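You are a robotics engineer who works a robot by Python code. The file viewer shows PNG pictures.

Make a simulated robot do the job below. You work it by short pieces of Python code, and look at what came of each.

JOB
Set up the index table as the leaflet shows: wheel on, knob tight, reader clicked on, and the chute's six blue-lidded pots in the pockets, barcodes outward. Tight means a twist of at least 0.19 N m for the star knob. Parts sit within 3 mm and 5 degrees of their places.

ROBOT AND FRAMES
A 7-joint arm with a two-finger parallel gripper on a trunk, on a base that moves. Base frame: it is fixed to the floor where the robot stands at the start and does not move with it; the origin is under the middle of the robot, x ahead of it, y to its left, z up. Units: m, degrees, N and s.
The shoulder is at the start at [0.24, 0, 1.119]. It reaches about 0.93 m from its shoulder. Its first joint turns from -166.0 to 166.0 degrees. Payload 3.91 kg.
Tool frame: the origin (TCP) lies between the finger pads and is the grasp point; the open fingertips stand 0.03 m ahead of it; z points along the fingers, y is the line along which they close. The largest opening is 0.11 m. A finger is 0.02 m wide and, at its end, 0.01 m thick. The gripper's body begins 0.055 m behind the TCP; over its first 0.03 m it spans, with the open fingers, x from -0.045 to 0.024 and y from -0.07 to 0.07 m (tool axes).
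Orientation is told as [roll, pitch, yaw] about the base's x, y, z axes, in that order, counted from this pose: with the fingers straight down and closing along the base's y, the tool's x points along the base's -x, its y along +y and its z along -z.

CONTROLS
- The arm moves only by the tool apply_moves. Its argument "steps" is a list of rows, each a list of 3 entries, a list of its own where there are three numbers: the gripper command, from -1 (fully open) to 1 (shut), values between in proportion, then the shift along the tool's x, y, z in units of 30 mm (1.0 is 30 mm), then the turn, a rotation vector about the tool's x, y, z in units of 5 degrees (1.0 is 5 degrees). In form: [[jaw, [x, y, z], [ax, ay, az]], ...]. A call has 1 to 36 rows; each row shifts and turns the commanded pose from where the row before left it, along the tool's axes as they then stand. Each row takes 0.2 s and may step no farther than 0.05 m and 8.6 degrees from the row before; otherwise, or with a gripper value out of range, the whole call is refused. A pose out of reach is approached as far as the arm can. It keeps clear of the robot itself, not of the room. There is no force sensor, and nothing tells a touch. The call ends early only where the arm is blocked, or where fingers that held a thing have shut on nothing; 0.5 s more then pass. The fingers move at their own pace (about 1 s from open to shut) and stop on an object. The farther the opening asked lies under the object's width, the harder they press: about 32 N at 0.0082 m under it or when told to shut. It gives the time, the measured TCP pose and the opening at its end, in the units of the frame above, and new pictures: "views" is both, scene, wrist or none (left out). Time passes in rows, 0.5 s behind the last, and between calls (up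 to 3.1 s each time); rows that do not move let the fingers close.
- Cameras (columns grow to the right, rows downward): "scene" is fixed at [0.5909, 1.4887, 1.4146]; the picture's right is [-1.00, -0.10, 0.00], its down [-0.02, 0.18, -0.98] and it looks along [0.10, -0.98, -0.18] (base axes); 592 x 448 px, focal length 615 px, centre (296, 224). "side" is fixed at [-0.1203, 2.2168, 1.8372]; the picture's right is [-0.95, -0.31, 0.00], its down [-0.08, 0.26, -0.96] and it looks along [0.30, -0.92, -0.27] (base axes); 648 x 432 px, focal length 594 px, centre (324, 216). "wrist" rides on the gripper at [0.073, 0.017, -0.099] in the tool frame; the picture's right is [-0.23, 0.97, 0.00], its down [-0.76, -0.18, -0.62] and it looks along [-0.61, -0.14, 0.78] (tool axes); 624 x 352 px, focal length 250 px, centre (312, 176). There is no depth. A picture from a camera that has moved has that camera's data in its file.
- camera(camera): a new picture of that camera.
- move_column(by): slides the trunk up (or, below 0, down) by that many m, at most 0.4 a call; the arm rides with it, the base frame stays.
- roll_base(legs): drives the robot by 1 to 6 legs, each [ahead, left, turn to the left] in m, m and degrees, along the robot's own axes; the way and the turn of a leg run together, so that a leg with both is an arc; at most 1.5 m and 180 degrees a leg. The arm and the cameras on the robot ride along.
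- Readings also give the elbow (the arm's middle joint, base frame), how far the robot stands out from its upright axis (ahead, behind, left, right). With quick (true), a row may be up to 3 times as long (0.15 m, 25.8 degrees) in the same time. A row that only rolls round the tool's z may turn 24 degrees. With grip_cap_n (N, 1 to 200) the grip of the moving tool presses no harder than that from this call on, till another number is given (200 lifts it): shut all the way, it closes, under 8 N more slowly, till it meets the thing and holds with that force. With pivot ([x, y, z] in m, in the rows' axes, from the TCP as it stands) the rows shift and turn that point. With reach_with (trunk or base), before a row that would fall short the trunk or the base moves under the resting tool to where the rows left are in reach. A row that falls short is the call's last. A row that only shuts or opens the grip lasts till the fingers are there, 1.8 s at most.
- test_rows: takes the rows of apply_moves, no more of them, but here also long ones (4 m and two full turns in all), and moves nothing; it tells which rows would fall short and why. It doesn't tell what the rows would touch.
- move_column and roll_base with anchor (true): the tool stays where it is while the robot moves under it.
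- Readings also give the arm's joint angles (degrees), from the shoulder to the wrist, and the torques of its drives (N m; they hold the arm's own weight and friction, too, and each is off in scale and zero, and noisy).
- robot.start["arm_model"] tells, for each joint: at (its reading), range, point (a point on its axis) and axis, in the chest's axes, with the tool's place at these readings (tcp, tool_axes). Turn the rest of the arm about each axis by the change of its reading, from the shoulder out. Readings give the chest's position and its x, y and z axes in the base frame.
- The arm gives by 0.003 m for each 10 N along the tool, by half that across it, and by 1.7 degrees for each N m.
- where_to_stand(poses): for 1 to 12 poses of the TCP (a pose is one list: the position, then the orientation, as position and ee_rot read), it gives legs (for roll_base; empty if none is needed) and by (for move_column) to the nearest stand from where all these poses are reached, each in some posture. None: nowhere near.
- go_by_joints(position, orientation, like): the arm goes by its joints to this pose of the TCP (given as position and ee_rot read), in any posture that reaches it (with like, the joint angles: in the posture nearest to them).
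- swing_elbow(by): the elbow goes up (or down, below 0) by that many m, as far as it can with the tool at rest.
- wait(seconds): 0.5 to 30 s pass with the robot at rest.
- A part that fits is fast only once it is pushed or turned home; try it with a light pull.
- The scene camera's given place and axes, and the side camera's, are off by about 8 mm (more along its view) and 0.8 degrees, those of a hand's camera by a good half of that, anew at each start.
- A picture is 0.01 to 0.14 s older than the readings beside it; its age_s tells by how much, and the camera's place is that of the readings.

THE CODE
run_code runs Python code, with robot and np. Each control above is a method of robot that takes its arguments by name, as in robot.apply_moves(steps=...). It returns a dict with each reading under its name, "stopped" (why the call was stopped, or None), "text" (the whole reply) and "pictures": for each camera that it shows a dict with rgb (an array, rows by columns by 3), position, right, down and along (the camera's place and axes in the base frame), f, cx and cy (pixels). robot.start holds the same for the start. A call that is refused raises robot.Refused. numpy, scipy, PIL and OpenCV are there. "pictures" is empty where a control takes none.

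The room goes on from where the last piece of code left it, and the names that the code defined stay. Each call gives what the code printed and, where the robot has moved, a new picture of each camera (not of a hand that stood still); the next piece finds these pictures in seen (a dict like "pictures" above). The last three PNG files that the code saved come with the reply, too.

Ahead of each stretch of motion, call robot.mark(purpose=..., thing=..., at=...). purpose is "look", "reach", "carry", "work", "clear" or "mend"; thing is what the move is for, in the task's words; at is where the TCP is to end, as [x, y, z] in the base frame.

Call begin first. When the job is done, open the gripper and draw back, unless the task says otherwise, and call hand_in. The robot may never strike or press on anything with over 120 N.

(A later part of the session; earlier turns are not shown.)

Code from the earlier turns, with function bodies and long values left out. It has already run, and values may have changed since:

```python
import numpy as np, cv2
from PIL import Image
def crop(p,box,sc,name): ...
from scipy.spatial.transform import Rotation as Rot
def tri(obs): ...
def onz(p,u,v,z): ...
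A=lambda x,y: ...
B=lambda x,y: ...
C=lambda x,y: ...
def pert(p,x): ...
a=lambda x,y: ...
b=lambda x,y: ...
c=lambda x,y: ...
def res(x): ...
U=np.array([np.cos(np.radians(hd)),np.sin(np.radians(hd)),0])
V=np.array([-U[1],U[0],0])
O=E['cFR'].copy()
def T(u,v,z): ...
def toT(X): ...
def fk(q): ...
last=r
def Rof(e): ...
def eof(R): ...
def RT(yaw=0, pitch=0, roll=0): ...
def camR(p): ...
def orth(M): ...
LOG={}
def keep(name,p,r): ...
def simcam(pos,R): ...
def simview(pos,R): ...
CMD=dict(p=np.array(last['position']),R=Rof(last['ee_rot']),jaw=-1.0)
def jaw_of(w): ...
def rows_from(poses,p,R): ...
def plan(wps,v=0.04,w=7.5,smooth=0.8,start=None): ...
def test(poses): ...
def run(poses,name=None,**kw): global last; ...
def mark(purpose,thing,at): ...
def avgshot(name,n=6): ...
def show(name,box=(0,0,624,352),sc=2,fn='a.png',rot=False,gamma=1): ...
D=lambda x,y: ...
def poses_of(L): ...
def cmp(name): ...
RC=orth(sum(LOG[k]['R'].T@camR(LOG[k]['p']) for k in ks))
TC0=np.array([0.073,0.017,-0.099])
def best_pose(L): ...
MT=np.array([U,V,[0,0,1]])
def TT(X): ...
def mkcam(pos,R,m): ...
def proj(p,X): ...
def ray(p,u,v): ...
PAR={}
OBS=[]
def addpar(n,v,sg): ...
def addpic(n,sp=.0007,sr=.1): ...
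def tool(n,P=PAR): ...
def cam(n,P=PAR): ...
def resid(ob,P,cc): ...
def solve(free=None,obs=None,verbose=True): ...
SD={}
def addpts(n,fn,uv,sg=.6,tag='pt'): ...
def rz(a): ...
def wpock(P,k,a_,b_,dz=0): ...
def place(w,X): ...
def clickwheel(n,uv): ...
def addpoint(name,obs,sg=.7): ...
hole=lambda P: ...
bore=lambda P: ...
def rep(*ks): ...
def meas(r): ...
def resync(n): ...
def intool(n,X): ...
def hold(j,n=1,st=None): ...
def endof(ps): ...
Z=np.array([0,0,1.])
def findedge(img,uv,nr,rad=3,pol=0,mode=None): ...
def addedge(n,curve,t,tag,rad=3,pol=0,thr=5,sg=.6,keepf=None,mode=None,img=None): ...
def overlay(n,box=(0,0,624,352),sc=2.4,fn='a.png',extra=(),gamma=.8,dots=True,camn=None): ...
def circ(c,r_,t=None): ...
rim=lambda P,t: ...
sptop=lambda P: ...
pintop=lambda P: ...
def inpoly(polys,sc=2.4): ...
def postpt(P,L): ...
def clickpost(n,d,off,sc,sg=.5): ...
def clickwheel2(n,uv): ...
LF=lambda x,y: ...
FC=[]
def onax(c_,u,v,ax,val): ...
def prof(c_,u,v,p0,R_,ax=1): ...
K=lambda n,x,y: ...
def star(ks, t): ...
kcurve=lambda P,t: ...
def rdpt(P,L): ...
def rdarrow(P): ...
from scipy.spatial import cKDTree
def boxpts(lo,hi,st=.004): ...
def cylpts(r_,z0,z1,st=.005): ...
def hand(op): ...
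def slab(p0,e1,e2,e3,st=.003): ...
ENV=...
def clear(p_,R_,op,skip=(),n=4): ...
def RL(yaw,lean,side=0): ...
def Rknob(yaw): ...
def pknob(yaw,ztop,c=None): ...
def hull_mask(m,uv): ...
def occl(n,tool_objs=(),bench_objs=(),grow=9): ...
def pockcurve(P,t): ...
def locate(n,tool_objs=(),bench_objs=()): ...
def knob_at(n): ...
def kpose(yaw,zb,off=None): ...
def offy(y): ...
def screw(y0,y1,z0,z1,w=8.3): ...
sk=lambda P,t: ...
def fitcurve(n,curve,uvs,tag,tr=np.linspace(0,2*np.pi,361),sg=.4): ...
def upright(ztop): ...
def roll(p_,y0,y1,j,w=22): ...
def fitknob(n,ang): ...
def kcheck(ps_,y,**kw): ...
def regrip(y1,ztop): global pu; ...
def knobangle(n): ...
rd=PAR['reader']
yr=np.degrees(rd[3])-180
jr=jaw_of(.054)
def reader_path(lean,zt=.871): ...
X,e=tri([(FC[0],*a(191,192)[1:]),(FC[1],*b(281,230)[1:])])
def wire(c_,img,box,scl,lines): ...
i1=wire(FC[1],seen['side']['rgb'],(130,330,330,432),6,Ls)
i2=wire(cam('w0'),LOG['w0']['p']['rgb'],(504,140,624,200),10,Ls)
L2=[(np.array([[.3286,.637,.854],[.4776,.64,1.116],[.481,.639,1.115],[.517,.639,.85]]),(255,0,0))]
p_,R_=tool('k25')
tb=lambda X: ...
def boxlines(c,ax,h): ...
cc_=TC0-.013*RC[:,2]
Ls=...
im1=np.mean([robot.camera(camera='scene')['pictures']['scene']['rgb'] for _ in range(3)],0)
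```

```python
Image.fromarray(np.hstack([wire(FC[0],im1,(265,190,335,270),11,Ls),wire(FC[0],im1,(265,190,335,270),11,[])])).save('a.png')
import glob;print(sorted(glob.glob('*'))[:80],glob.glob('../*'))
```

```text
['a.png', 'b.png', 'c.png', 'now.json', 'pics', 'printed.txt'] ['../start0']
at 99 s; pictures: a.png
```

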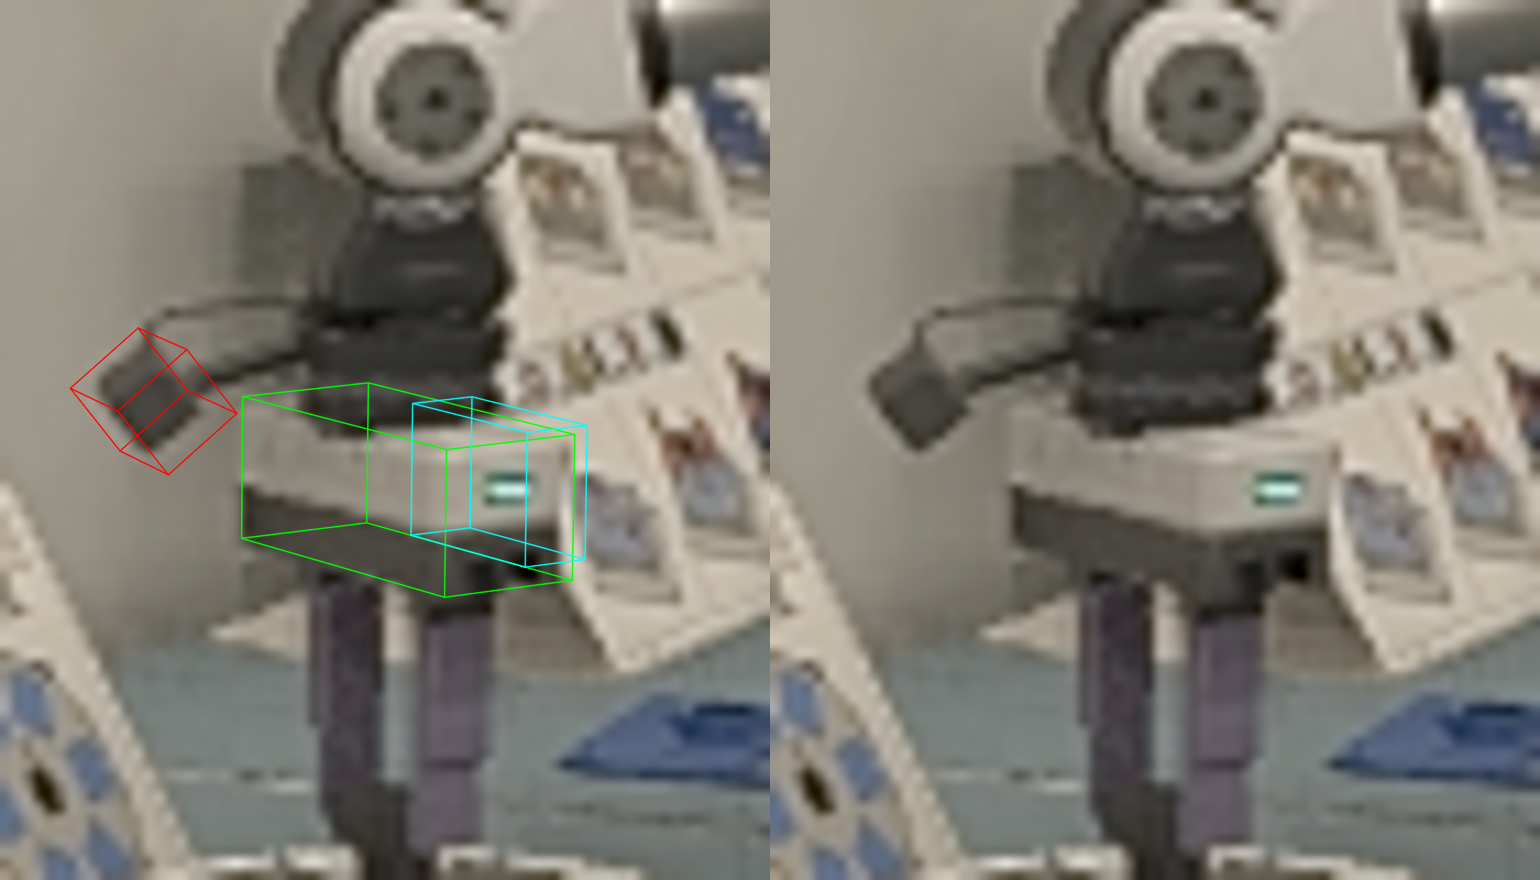

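```python
_hand0=hand
def hand(op):
    d=_hand0(op);d['cam']=cc_+boxpts([-.015,-.014,-.013],[.015,.014,.013])@RC.T;d['motor']=boxpts([-.047,-.025,-.097],[-.024,.025,-.055]);return d
ENV['leaf']=np.vstack([slab([.3286,.637,.854],[.149,.004,.262],[.008,0,0],[.008,-.422,0],.004),slab([.50,.57,.85],[-.06,0,.2],[.005,0,0],[.002,-.1,0])]);ENV['wall']=slab([.583,.6,.85],[.003,0,0],[0,.3,0],[0,0,.5],.005)
TREE={k:cKDTree(v) for k,v in ENV.items()}
SH=toT(np.array(last['chest position'])+.1*np.array(last['chest axes'][0]));print(SH)
def forearm_clear(p_,R_):
    w_=toT(p_-.205*R_[:,2]);d=w_-SH;L=np.linalg.norm(d);h=np.sqrt(max(.3617**2-L*L/4,0));side=np.cross(d,[0,0,1]);side/=np.linalg.norm(side);el=SH+d/2+(h+.02)*side
    return round(L,3),round((TREE['leaf'].query(w_+np.linspace(0,1,60)[:,None]*(el-w_))[0].min()-.042)*1e3,1)
def reader_path(lean,zt=.872):
    R_=RL(yr,lean);g=T(rd[0],rd[1],zt)-.03*R_[:,2]-.001*R_[:,0]
    ps=hold(jr,1)
    ps+=plan([(CMD['p']+.04*Z,RT(-116),jr,.025),(T(.27,.57,1.06),RL(-105,3)),(T(.385,.715,1.06),RL(-104,lean-5)),(T(.44,.715,1.01),RL(-106,lean-2),jr,.035),(g-.065*R_[:,2]-.010*U,R_,jr,.03),(g-.035*R_[:,2]-.002*U,R_,jr,.02)],start=endof(ps),smooth=.7)
    return ps,g,R_
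for lean in(11,13,15):
    ps,g,R_=reader_path(lean);ps2=ps+plan([(g,R_,jr,.015)],start=endof(ps))
    print(lean,clear(g,R_,.054,skip=('reader',)),sorted([clear(p_,Rr,.054,skip=('reader',))[0] for p_,Rr,j in ps2])[:3],[forearm_clear(p_,Rr) for p_,Rr,j in ps2[-9:]])
```

```text
[-0.1793  0.526   1.113 ]
11 [(18.4, 'cam', 'wall'), (27.2, 'body', 'wall'), (27.3, 'j6', 'wall'), (27.6, 'j6', 'leaf')] [(18.1, 'cam', 'wall'), (18.1, 'cam', 'wall'), (18.3, 'cam', 'wall')] [(np.float64(0.682), np.float64(73.0)), (np.float64(0.697), np.float64(50.4)), (np.float64(0.708), np.float64(32.7)), (np.float64(0.71), np.float64(21.7)), (np.float64(0.711), np.float64(18.4)), (np.float64(0.711), np.float64(16.3)), (np.float64(0.71), np.float64(11.2)), (np.float64(0.709), np.float64(6.3)), (np.float64(0.709), np.float64(4.5))]
13 [(17.1, 'cam', 'wall'), (24.3, 'j6', 'wall'), (25.8, 'body', 'wall'), (35.1, 'j6', 'leaf')] [(16.4, 'cam', 'wall'), (16.5, 'cam', 'wall'), (16.8, 'cam', 'wall')] [(np.float64(0.686), np.float64(75.3)), (np.float64(0.702), np.float64(54.2)), (np.float64(0.713), np.float64(38.7)), (np.float64(0.716), np.float64(28.9)), (np.float64(0.716), np.float64(25.9)), (np.float64(0.716), np.float64(23.8)), (np.float64(0.715), np.float64(18.3)), (np.float64(0.714), np.float64(13.0)), (np.float64(0.714), np.float64(11.1))]
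15 [(15.9, 'cam', 'wall'), (21.2, 'j6', 'wall'), (24.4, 'body', 'wall'), (41.2, 'flange', 'wall')] [(14.7, 'cam', 'wall'), (14.9, 'cam', 'wall'), (15.2, 'cam', 'wall')] [(np.float64(0.691), np.float64(77.7)), (np.float64(0.708), np.float64(58.7)), (np.float64(0.719), np.float64(46.4)), (np.float64(0.721), np.float64(38.4)), (np.float64(0.722), np.float64(35.8)), (np.float64(0.721), np.float64(33.3)), (np.float64(0.72), np.float64(26.9)), (np.float64(0.719), np.float64(20.9)), (np.float64(0.718), np.float64(18.8))]
at 99 s; pictures: none, as the robot has not moved
```

```python
ps,gr,Rr=reader_path(13)
mark("reach","reader",gr)
r=run(ps,'r1',grip_cap_n=200);cmp('r1');avgshot('r1',3);addpic('r1')
def reader_lines(w=None):
    w=PAR['reader'] if w is None else w;q=PAR['rs']
    return [place(w,l) for l in boxlines(np.array([0,0,-q[2]/2]),np.eye(3),np.array([q[0],q[1],q[2]/2]))]+[place(w,rdarrow(PAR)[[0,1,2,0]])]
overlay('r1',extra=reader_lines(),gamma=.6)
crop(robot.camera(camera='side')['pictures']['side'],(220,165,340,265),8,'b.png')
```

```text
r1 t 104.0 tab [0.4906 0.688  0.9355] err mm [-0.7  1.2 -0.1] rot err [-0.14 -0.01  0.43] open 0.0547
  q [-3.0, 95.5, -105.3, 27.2, 97.5, -97.8, 138.4] tau [1.1, 25.79, 3.87, -2.03, -0.04, -0.26, -0.01] elbow [0.1767 0.5834 1.1383]
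  r1 read [-0.7  1.2 -0.1] [-0.14 -0.01  0.43]
  r1 cam [0.5 2.1 0.7] [-0.17  0.04  0.38]
  r1 fk [-0.2  1.5 -0.1] [-0.03  0.03  0.4 ]
at 104 s; pictures: scene, wrist, side, a.png, b.png
```

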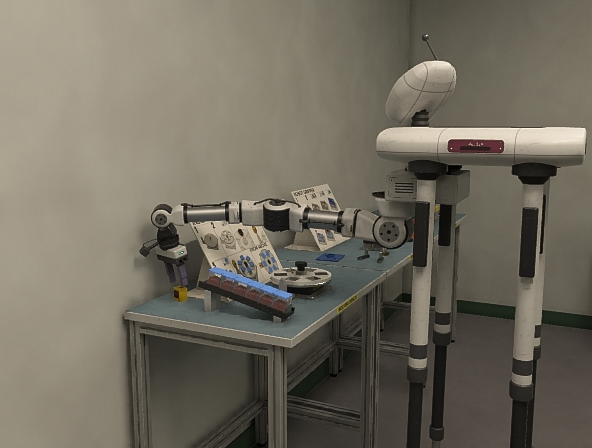

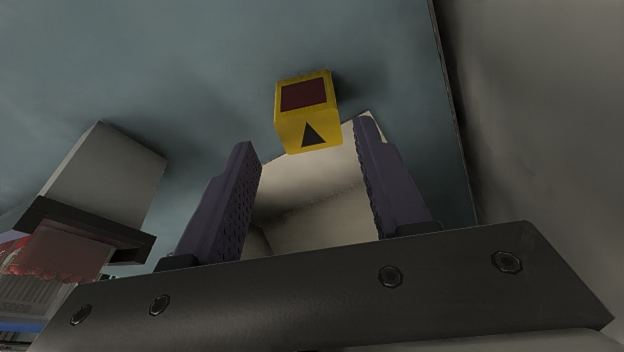

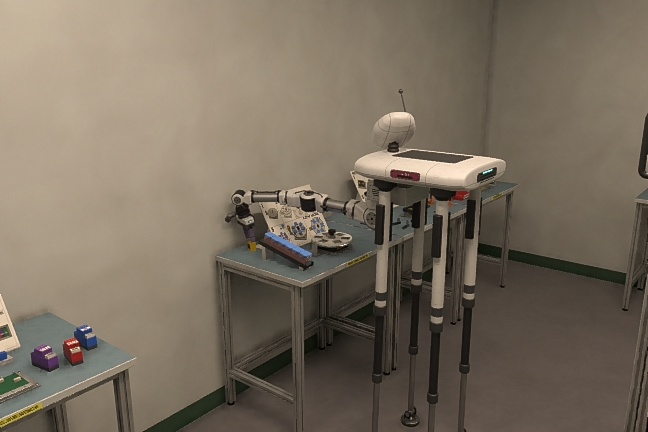

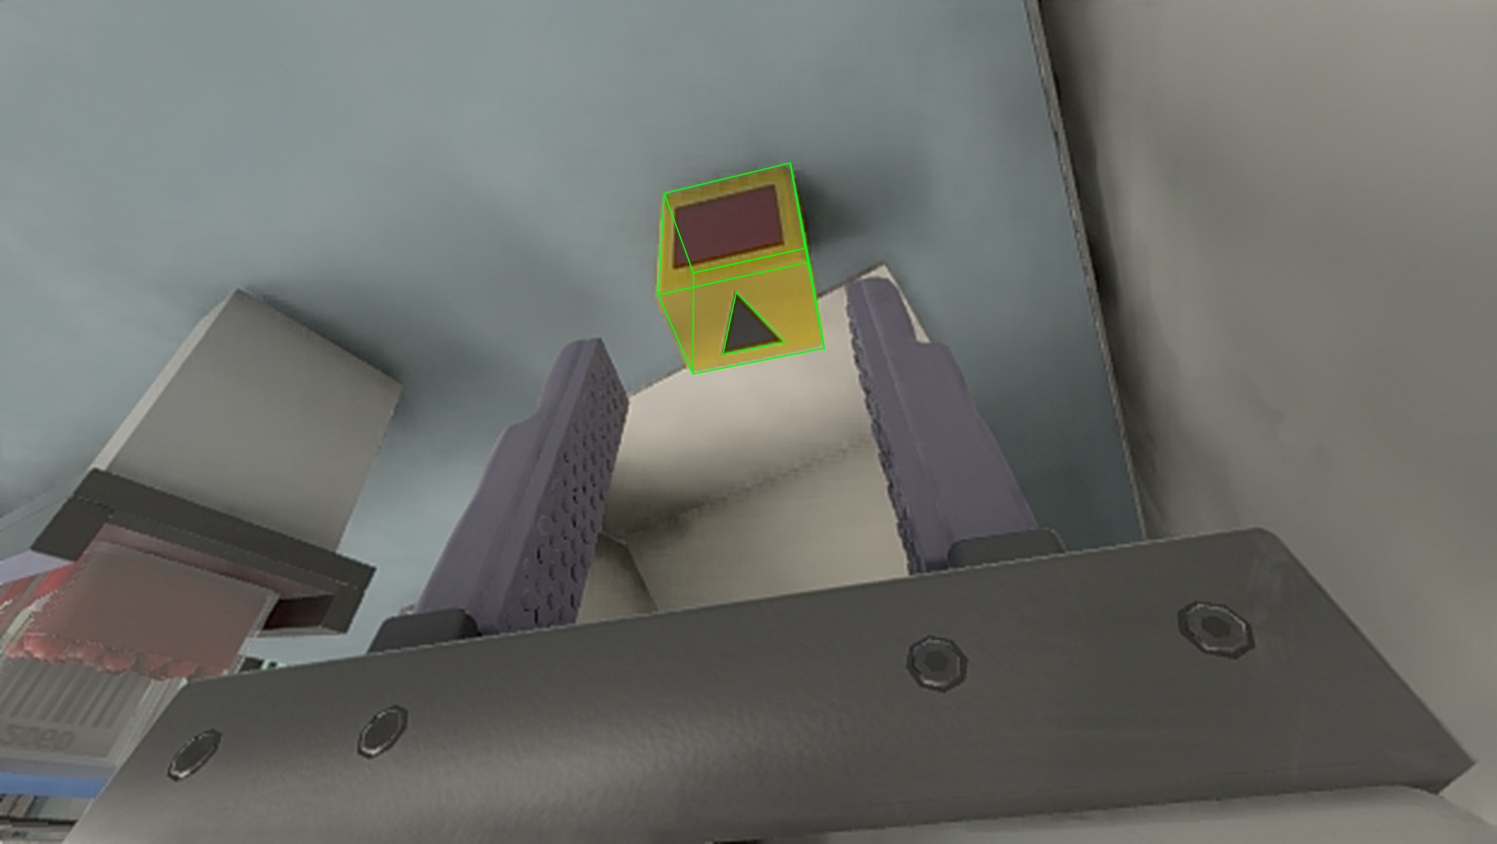

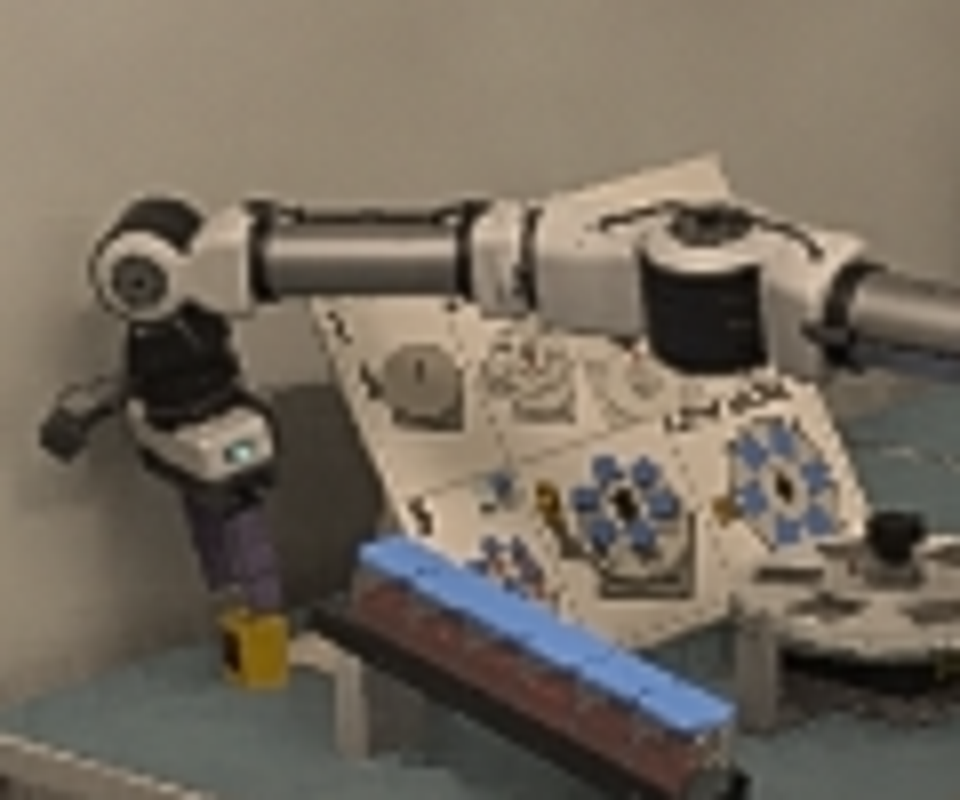

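```python
g2=gr-(tool('r1')[0]-CMD['p']);Rr2=Rot.from_euler('z',-.35,degrees=True).as_matrix()@Rr
ps_=plan([(g2,Rr2,jaw_of(.048),.015)],smooth=.4);ps_+=hold(1,1,ps_[-1])
r=run(ps_,'r2');cmp('r2');avgshot('r2',5);addpic('r2')
overlay('r2',(240,60,380,200),7,extra=reader_lines(),gamma=.6)
```

```text
r2 t 105.9 tab [0.4907 0.6783 0.9021] err mm [-0.9  0.5  0.8] rot err [-0.14 -0.01  0.38] open 0.0368
  q [-1.3, 92.9, -104.9, 29.2, 95.9, -95.3, 139.7] tau [0.6, 25.02, 4.94, -1.18, 0.02, -0.45, -0.09] elbow [0.1787 0.5724 1.1217]
  r2 read [-0.9  0.5  0.8] [-0.14 -0.01  0.38]
  r2 cam [ 1.7  0.8 -0.4] [-0.05  0.04  0.31]
  r2 fk [0.4 0.9 0.6] [-0.17  0.    0.21]
at 106 s; pictures: scene, wrist, side, a.png
```

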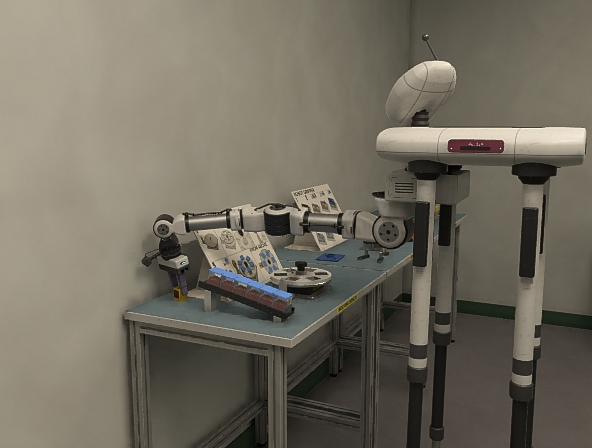

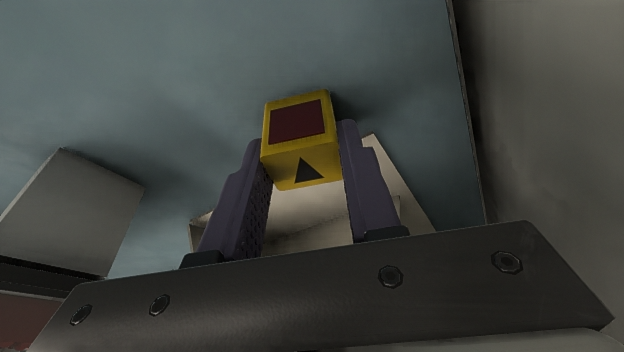

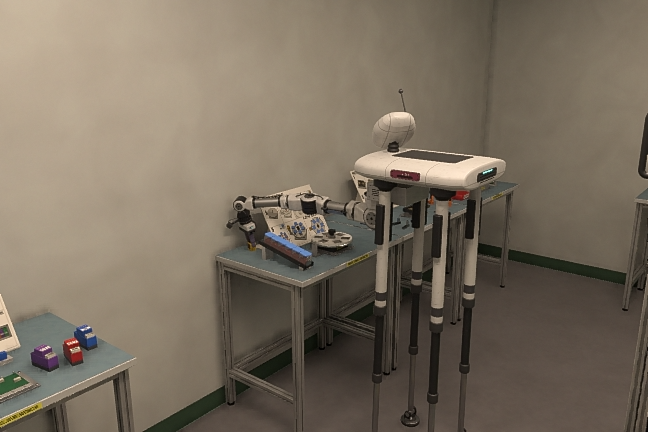

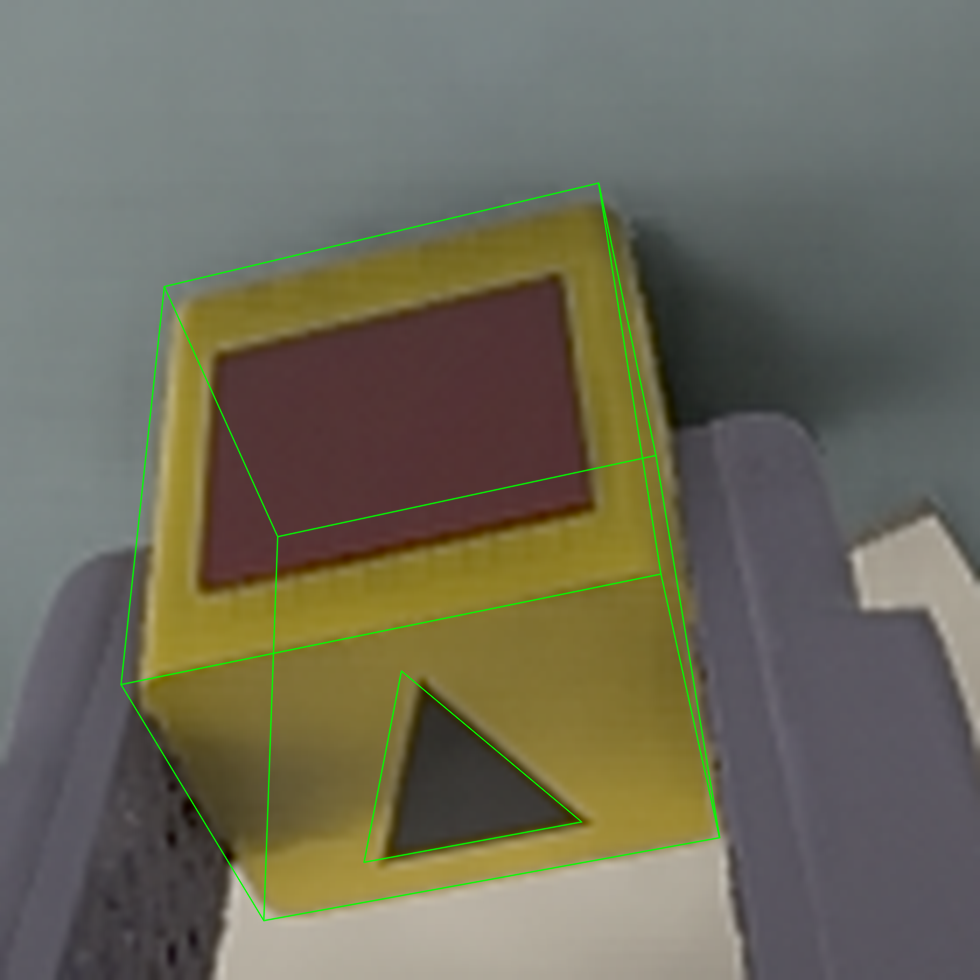

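```python
def pose6(x,X): # x: u,v,z,yaw,rx,ry (tilts about own axes)
    return np.asarray(X)@(rz(x[3])@Rot.from_rotvec([x[4],x[5],0]).as_matrix()).T+x[:3]
def six(w):return np.r_[w,0,0] if len(w)==4 else w
def sil(n,posef,halff,ax,s1,s2):
    """silhouette of one edge of a rounded box; halff(P)->(half sizes, rounding, centre)"""
    def cv(P,t):
        h,rho,c=halff(P);x=six(posef(P));o1,o2=[i for i in range(3) if i!=ax]
        L=np.zeros((len(t),3));L[:,ax]=t*(h[ax]-rho);L[:,o1]=s1*(h[o1]-rho);L[:,o2]=s2*(h[o2]-rho);X=pose6(x,L+c)
        e=pose6(x,np.eye(3)[ax])-x[:3];out=pose6(x,s1*np.eye(3)[o1]+s2*np.eye(3)[o2])-x[:3]
        nn=np.cross(e,X[0]-CP[n]);nn/=np.linalg.norm(nn);return X+rho*nn*np.sign(nn@out)
    return cv
CP={}
def sil_edges(n,posef,halff):
    CP[n]=toT(cam(n)['position']);h,rho,c=halff(PAR);x=six(posef(PAR));Rm=pose6(x,np.eye(3))-x[:3];cl=Rm@(CP[n]-x[:3])-c;out=[]
    for ax in range(3):
        o1,o2=[i for i in range(3) if i!=ax]
        for s1 in(-1,1):
            for s2 in(-1,1):
                if (s1*cl[o1]>h[o1])!=(s2*cl[o2]>h[o2]):out.append((ax,s1,s2))
    return out
OBS[:]=[ob for ob in OBS if ob[5]!='reader']
addpar('rb',[.015,.018,.042,.0015],[.002,.002,.004,.001]);addpar('rw',[.014,.008,.032,.0155],[.003,.004,.004,.002])
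addpar('reader2',np.r_[PAR['reader']+[.001,-.0005,0,0],0,0],[.003,.003,.0005,.03,.004,.004])
rhalf=lambda P:(P['rb'][:3]*[1,1,.5],P['rb'][3],np.array([0,0,-P['rb'][2]/2]))
rwin=lambda P:np.array([[P['rw'][3],b_*P['rw'][0],-P['rw'][k]] for b_,k in[(1,2),(-1,2),(-1,1),(1,1)]])
addpts('r2',lambda P:pose6(P['reader2'],rwin(P)),np.array([(213,354),(562,271),(596,510),(197,593)])/7+[240,60],.5,'win');addpts('r2',lambda P:pose6(P['reader2'],rdarrow(P)),np.array([(419,675),(381,864),(594,825)])/7+[240,60],.4,'arrow')
addpts('r1',lambda P:place(P['reader'],rwin(P)),np.array([(674,208),(775,184),(784,243),(672,269)])/2.4,.5,'win');addpts('r1',lambda P:place(P['reader'],rdarrow(P)),np.array([(736,292),(723,353),(782,341)])/2.4,.5,'arrow')
addpts('k4',lambda P:place(P['reader'],rwin(P)),np.array([(1016,161),(1167,143),(1245,214),(1069,235)])/2.4,.6,'win');addpts('k3',lambda P:place(P['reader'],rwin(P)),np.array([(977,140),(1106,123),(1165,181),(1017,197)])/2.4,.6,'win')
yel=lambda im:(im[...,0]+im[...,1])/2-im[...,2]
for it in range(2):
    for n in['k2','k3','k4','r1','r2']:
        pf=(lambda P:P['reader2']) if n=='r2' else (lambda P:P['reader'])
        for e_ in sil_edges(n,pf,rhalf):addedge(n,sil(n,pf,rhalf,*e_),np.linspace(-.7,.7,4),'rs%d%d%d'%e_,rad=3,thr=5,mode=yel,sg=.4)
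    ro=[ob for ob in OBS if ob[5] in('win','arrow','knob') or ob[5].startswith('rs')]
    solve(['reader','reader2','rb','rw','rs','@r1','@r2','@k3','@k4'],ro,verbose=False)
cc={};print(np.round([np.sqrt(np.mean(resid(ob,PAR,cc)**2)) for ob in ro],1));rep('reader','reader2','rb','rw','rs','@r2')
def box_lines(x,half):h,rho,c=half;return [pose6(six(x),l) for l in boxlines(c,np.eye(3),h)]
overlay('r2',(240,60,380,200),7,extra=box_lines(PAR['reader2'],rhalf(PAR)),gamma=.6)
x=PAR['reader2'];RB=intool('r2',pose6(x,[0,0,-PAR['rb'][2]]));RR=tool('r2')[1].T@MT.T@(pose6(x,np.eye(3))-x[:3]).T;print(RB,RR)
```

```text
[0.4 0.1 0.3 0.5 0.4 0.6 0.7 0.2 0.3 0.3 0.5 0.6 0.4 0.2 0.1 0.3 0.6 0.2
 0.4 0.2 0.1 0.3 0.2 0.3 0.2 0.  0.2 0.2 0.1 0.6 0.2 0.3 0.4 0.2 0.2 0.3
 0.1 0.5 0.3 0.1 0.1 0.8 0.1]
reader [0.4894 0.6743 0.8918 1.2405] +- [0.0001 0.0003 0.0004 0.0031]
reader2 [ 0.4895  0.673   0.8913  1.229   0.0005 -0.0004] +- [0.0007 0.0008 0.0004 0.005  0.0029 0.0034]
rb [0.0144 0.0188 0.045  0.0009] +- [0.0001 0.0001 0.0003 0.0003]
rw [0.0141 0.0068 0.0335 0.0161] +- [0.0001 0.0002 0.0003 0.0001]
rs [ 0.015   0.016   0.044   0.0106 -0.0093  0.0084] +- [0.005  0.005  0.01   0.0002 0.0001 0.0001]
@r2 [-0.0001 -0.      0.      0.      0.      0.0001] +- [0.0017 0.0017 0.0017 0.0007 0.0007 0.0005]
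[ 0.0062 -0.0003  0.0554] [[ 0.9739  0.0011 -0.2271]
 [ 0.0015 -1.      0.0017]
 [-0.2271 -0.002  -0.9739]]
at 106 s; pictures: a.png
```

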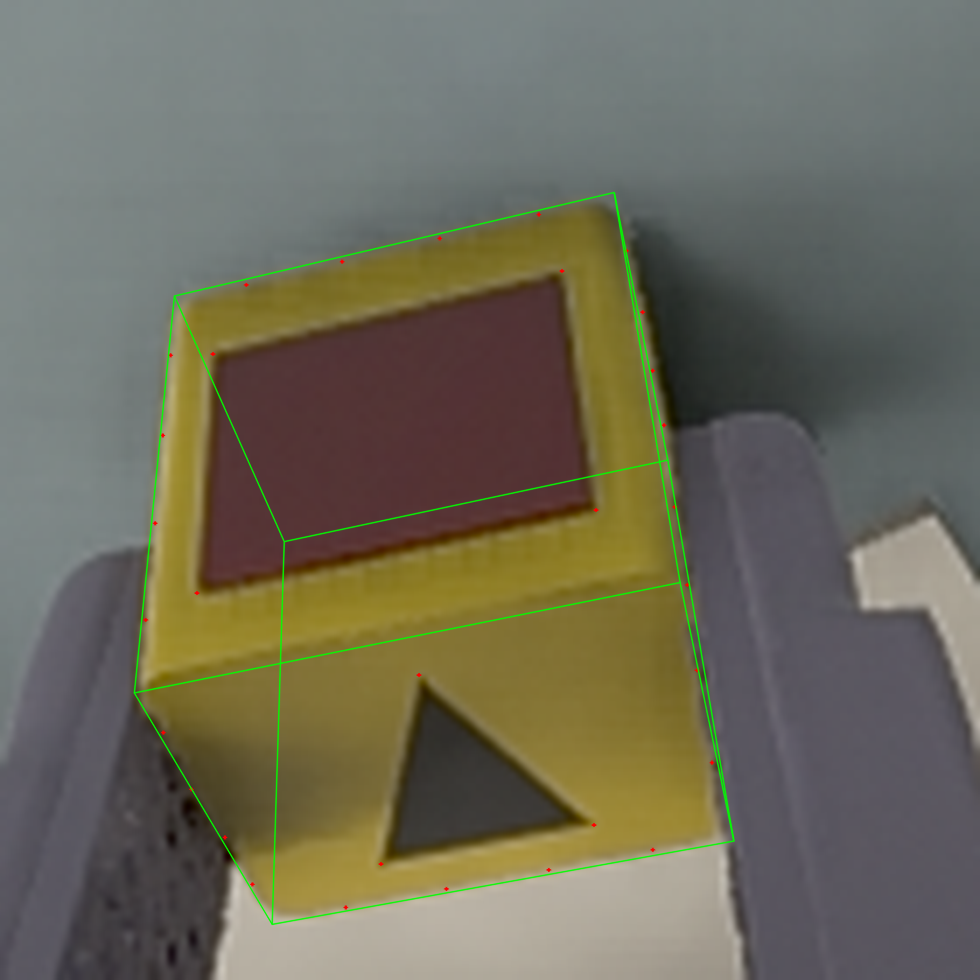

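```python
RB=np.array([.0061,-.0001,.0549]);RR=orth(RR)
def Rread(ang):return MT.T@rz(np.radians(ang))@RR.T
postc=place(PAR['plate'],[0,PAR['post'][0],PAR['post'][1]]);a0=270+np.degrees(PAR['plate'][3]);print(postc)
def pread(dz,ang=a0):return TT(postc+[0,0,dz])-Rread(ang)@RB
R_=CMD['R'];g=CMD['p']
wps=[(g-.03*R_[:,2]-.004*U,R_,1,.02),(g-.065*R_[:,2]-.012*U,R_,1,.03),(T(.445,.715,1.02),RL(-105,12),1,.035),(T(.40,.715,1.075),RL(-96,11),1),(T(.30,.65,1.085),Rread(140),1),(T(.21,.56,1.04),Rread(220),1),(pread(.04,a0-8),Rread(a0-8),1),(pread(.022),Rread(a0),1,.012)]
ps_=plan(wps,w=8.4,smooth=.7)
rbody=boxpts([-.015,-.019,0],[.015,.019,.044])@RR.T+RB
print(sorted([clear(p_,R_,.037,skip=('reader',))[0] for p_,R_,j in ps_])[:4],min(forearm_clear(p_,R_)[1] for p_,R_,j in ps_),{k:round(min(TREE[k].query((rbody@R_.T+p_-O)@MT.T)[0].min() for p_,R_,j in ps_),3) for k in('leaf','pots','chute')})
t_=test(ps_)
if 'every row' in t_['text']:
    mark("carry","reader",pread(0))
    r=run(ps_,'r3');cmp('r3');avgshot('r3',4);addpic('r3')
    knobB=np.vstack([circ(PAR['plate'][:3]+[0,0,z],.022) for z in(.01,.053)])
    locate('r3',[rbody],[knobB])
    def tb(n,X):p_,R_=tool(n);return (np.asarray(X)@R_.T+p_-O)@MT.T
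    def held_reader(n):return [tb(n,l@RR.T+RB) for l in boxlines(np.array([0,0,.022]),np.eye(3),np.array([.014,.018,.022]))]+[tb(n,(rdarrow(PAR)[[0,1,2,0]]+[0,0,.0445])@RR.T+RB)]
    def post_lines():return [postpt(PAR,[(l,-1,-1),(l,1,-1),(l,1,1),(l,-1,1),(l,-1,-1)]) for l in range(4)]
    print('reader bottom - post',(tb('r3',RB)-postc)*1e3)
    overlay('r3',(220,20,400,200),5.5,extra=held_reader('r3')+post_lines(),gamma=.6)
```

```text
[0.1788 0.545  0.9117]
[(16.1, 'cam', 'wall'), (17.7, 'cam', 'wall'), (21.6, 'cam', 'wall'), (30.1, 'motor', 'leaf')] 12.6 {'leaf': np.float64(0.049), 'pots': np.float64(0.042), 'chute': np.float64(0.058)}
31 rows: every row is in reach
r3 t 112.7 tab [0.1779 0.5375 0.9876] err mm [-1.2 -0.7 -1. ] rot err [-0.35 -0.29  0.13] open 0.0368
  q [68.8, 82.7, -73.7, 130.4, 101.0, -95.6, -27.2] tau [1.46, 15.09, 8.74, 0.07, 0.3, -0.05, -0.08] elbow [-0.0132  0.2069  1.0798]
  r3 read [-1.2 -0.7 -1. ] [-0.35 -0.29  0.13]
  r3 cam [-0.9  0.3 -0.7] [-0.29 -0.14  0.14]
  r3 fk [-2.6 -0.2 -0.9] [-0.29 -0.17  0.14]
locate r3 6 [0.05] [ 0.1407 -0.6503 -0.0837] true-cmd mm [-1.0828 -1.2935 -0.9324]
reader bottom - post [-0.8054 -1.5189 21.0419]
at 113 s; pictures: scene, wrist, side, a.png
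```

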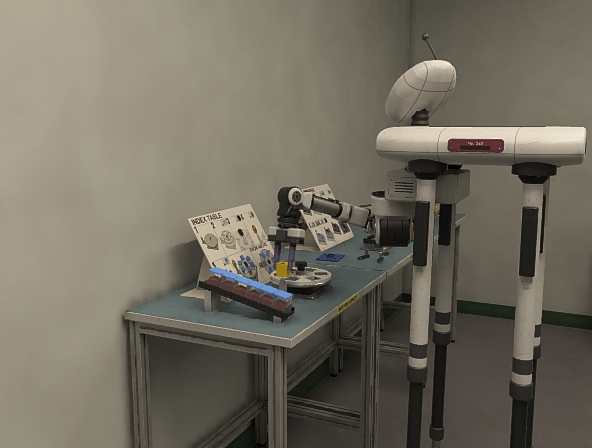

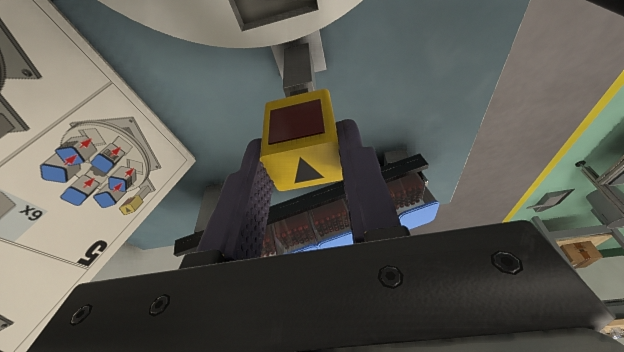

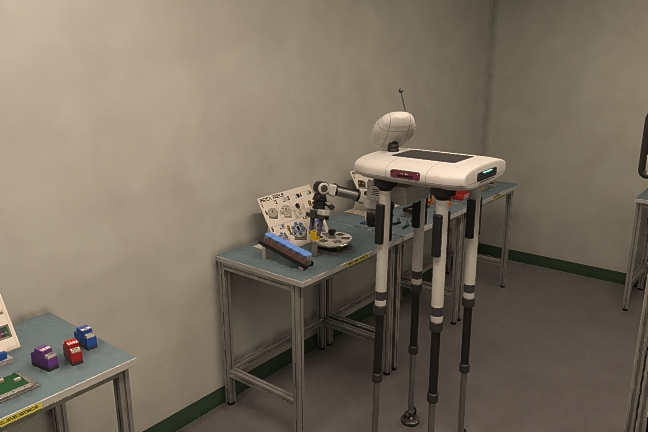

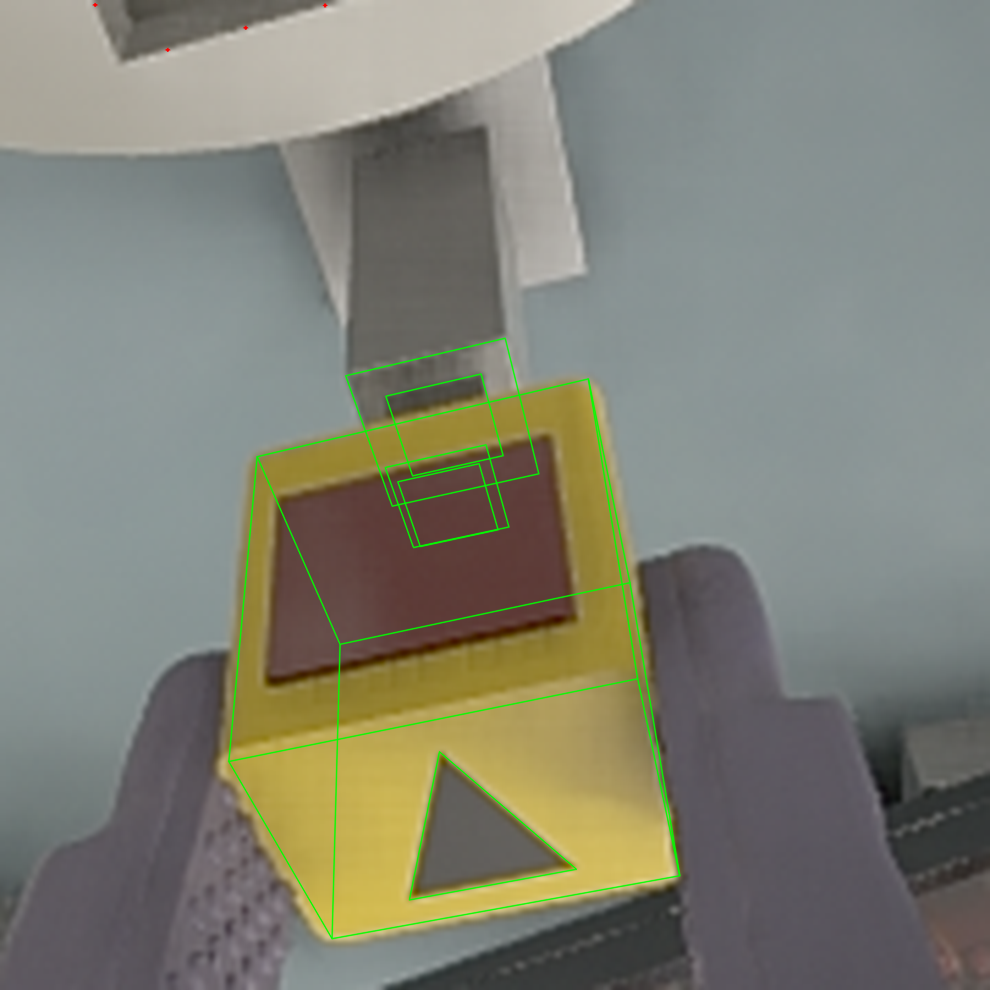

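```python
clickpost('r3',{(0,1,-1):(346,376),(0,-1,-1):(505,338),(1,1,-1):(387,398),(1,-1,-1):(483,375)},[220,20],5.5,.4)
clickwheel2('r3',[(220+121/5.5,20+62/5.5),(318.8,9.5)]);addpts('r3',lambda P:P['foot1'][None],[(220+588/5.5,20+272/5.5)],.7,'foot1');addpts('r3',lambda P:P['Lbl'][None],[(196.3,159.5)],1,'Lbl')
solve(['@r3'],[ob for ob in OBS if ob[0]=='r3'])
e=tb('r3',RB)-postc;print(e*1e3,SD['@r3'])
dR=Rread(a0)@tool('r3')[1].T;print(np.degrees(Rot.from_matrix(dR).as_rotvec()))
Rr3=dR@CMD['R'];rseat=CMD['p']+(pread(0)-tool('r3')[0])
r=run(plan([(rseat+.019*Z,Rr3,1,.003),(rseat+.009*Z,None,1,.003)],smooth=.4),'r4');cmp('r4');avgshot('r4',3);addpic('r4')
tp=(np.arange(24)[:,None]+np.linspace(.08,.92,9)).ravel()
locate('r4',[rbody],[knobB]);print('reader bottom - post',(tb('r4',RB)-postc)*1e3)
overlay('r4',(220,0,400,200),5,extra=held_reader('r4')+post_lines()[:1],gamma=.6)
```

```text
r3 [0.4 0.5]
cost 2.4 [('r3', 'pock', 6, 0.04), ('r3', 'post', 4, 0.16), ('r3', 'wc2', 2, 0.19), ('r3', 'foot1', 1, 0.39), ('r3', 'Lbl', 1, 0.82)]
[-0.6746 -1.45   20.8378] [0.0017 0.0017 0.0015 0.0002 0.0002 0.0004]
[ 0.3192  0.2419 -0.1407]
r4 t 114.1 tab [0.1789 0.5386 0.977 ] err mm [-1.3 -0.8  0.3] rot err [ 0.09 -0.5   0.24] open 0.0368
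  q [68.9, 81.3, -75.2, 130.4, 99.6, -94.9, -27.7] tau [1.78, 14.58, 8.21, -0.62, -0.21, -0.53, -0.09] elbow [-0.0144  0.2069  1.0709]
  r4 read [-1.3 -0.8  0.3] [ 0.09 -0.5   0.24]
  r4 cam [-0.2  0.8  0.2] [ 0.18 -0.41  0.27]
  r4 fk [-2.2  1.1 -0.7] [ 0.17 -0.4   0.4 ]
locate r4 13 [0.07] [ 0.225  -0.5226 -0.3162] true-cmd mm [-0.8624 -0.4891 -0.405 ]
reader bottom - post [0.1255 1.2331 9.7928]
at 114 s; pictures: scene, wrist, side, a.png
```

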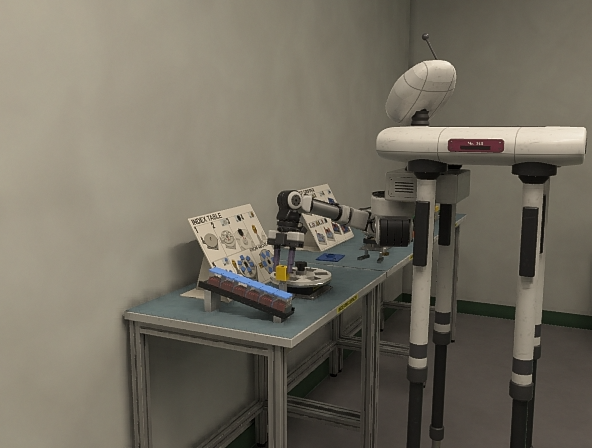

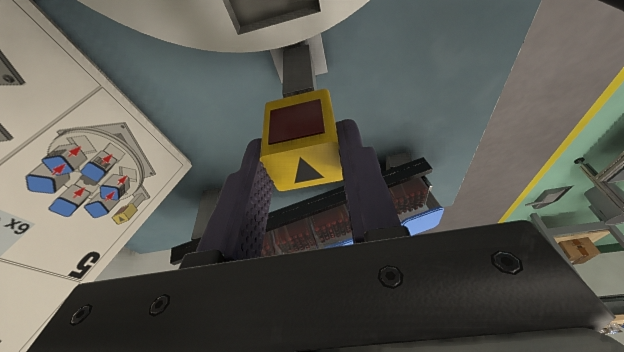

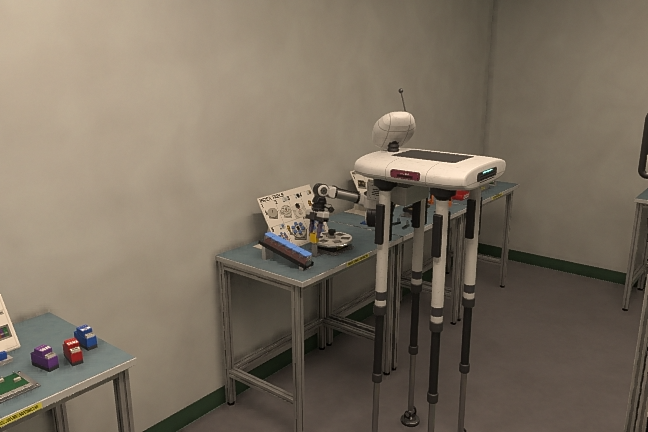

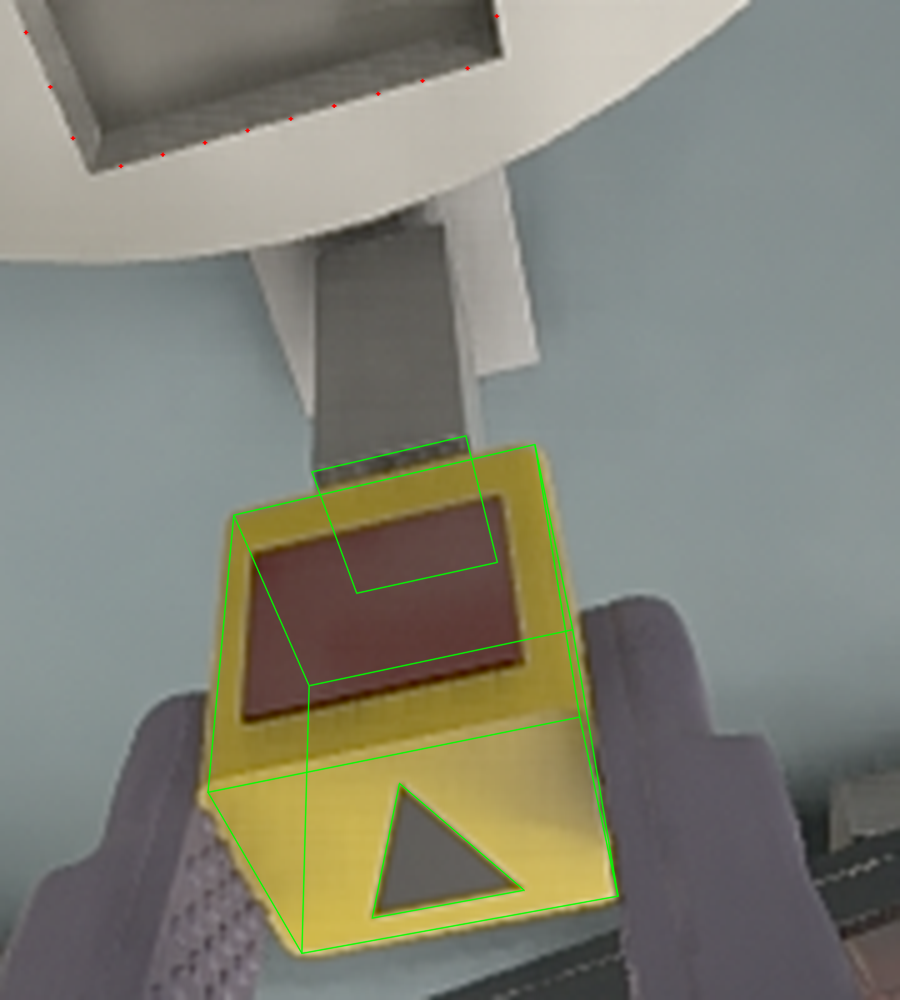

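```python
rseat=rseat+.0008*V
mark("work","reader",rseat)
def rcheck(ps_,n):
    r=run(ps_,n);cmp(n);avgshot(n,2);addpic(n);locate(n,[rbody],[knobB]);print('reader bottom - post',(tb(n,RB)-postc)*1e3)
    overlay(n,(220,0,400,200),5,extra=held_reader(n)+post_lines()[:1],gamma=.6)
rcheck(plan([(rseat-.004*Z,None,1,.003)],smooth=.4),'r5')
```

```text
r5 t 115.6 tab [0.1786 0.5404 0.9634] err mm [-1.2  0.3 -0.3] rot err [-0.03 -0.25  0.29] open 0.0368
  q [69.1, 80.4, -76.9, 130.7, 97.8, -94.5, -27.7] tau [0.72, 14.29, 6.87, -0.06, 0.17, -0.48, -0.1] elbow [-0.0155  0.2076  1.0674]
  r5 read [-1.2  0.3 -0.3] [-0.03 -0.25  0.29]
  r5 cam [-0.9  0.9  0.8] [-0.08 -0.18  0.27]
  r5 fk [-2.3  0.4  0.2] [-0.07 -0.18  0.19]
locate r5 14 [0.04] [ 0.4666 -0.8315 -0.1141] true-cmd mm [-0.8442 -0.6414  0.1006]
reader bottom - post [ 0.0164  1.6113 -2.7351]
at 116 s; pictures: scene, wrist, side, a.png
```

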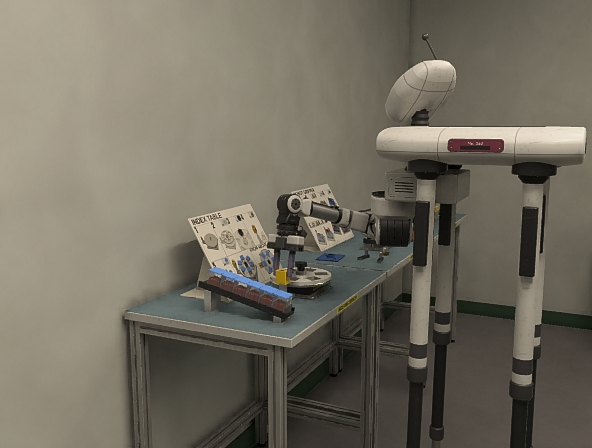

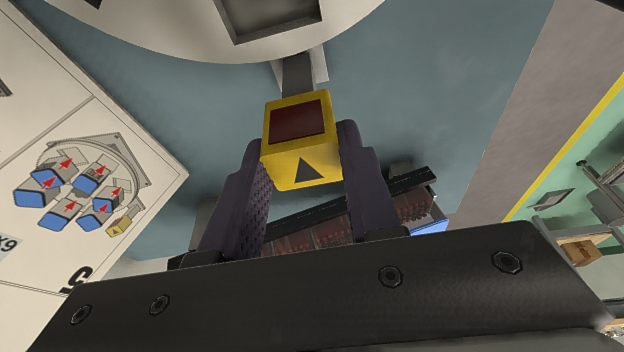

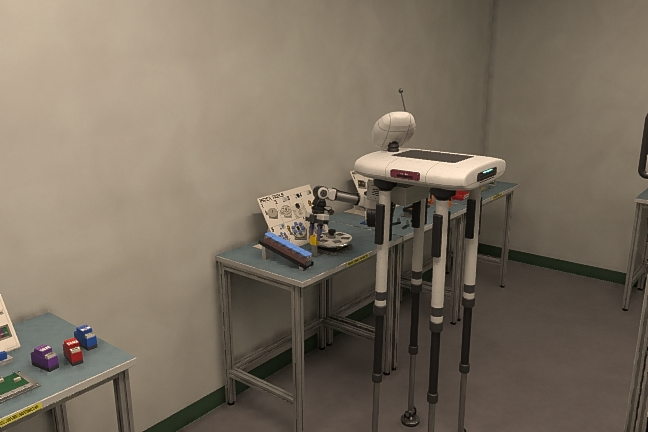

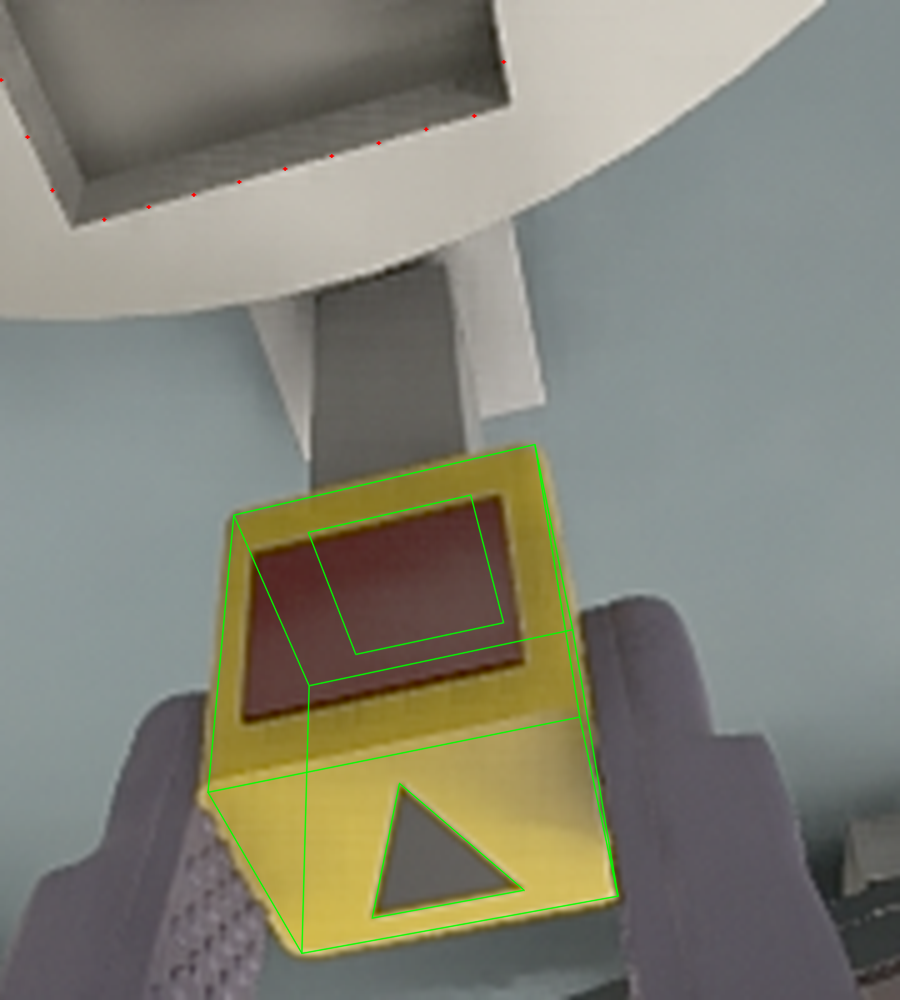

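```python
rcheck(plan([(rseat-.010*Z,None,1,.002)],smooth=.3),'r6')
```

```text
r6 t 116.7 tab [0.1785 0.5404 0.9634] err mm [-1.3  0.3  5.7] rot err [-0.06 -0.34  0.26] open 0.0368
  q [69.0, 80.3, -76.9, 130.6, 97.6, -94.5, -27.8] tau [2.3, 12.16, 1.93, 0.68, -0.41, -0.95, -0.12] elbow [-0.0182  0.2059  1.0643]
  r6 read [-1.3  0.3  5.7] [-0.06 -0.34  0.26]
  r6 cam [-1.1  0.8  6.8] [-0.07 -0.27  0.27]
  r6 fk [-0.7  0.4  7. ] [-0.12 -0.37  0.24]
locate r6 14 [0.03] [-0.0832 -0.7967 -0.3607] true-cmd mm [-0.9462 -0.6781  6.1286]
reader bottom - post [ 0.0187  1.5965 -2.7046]
at 117 s; pictures: scene, wrist, side, a.png
```

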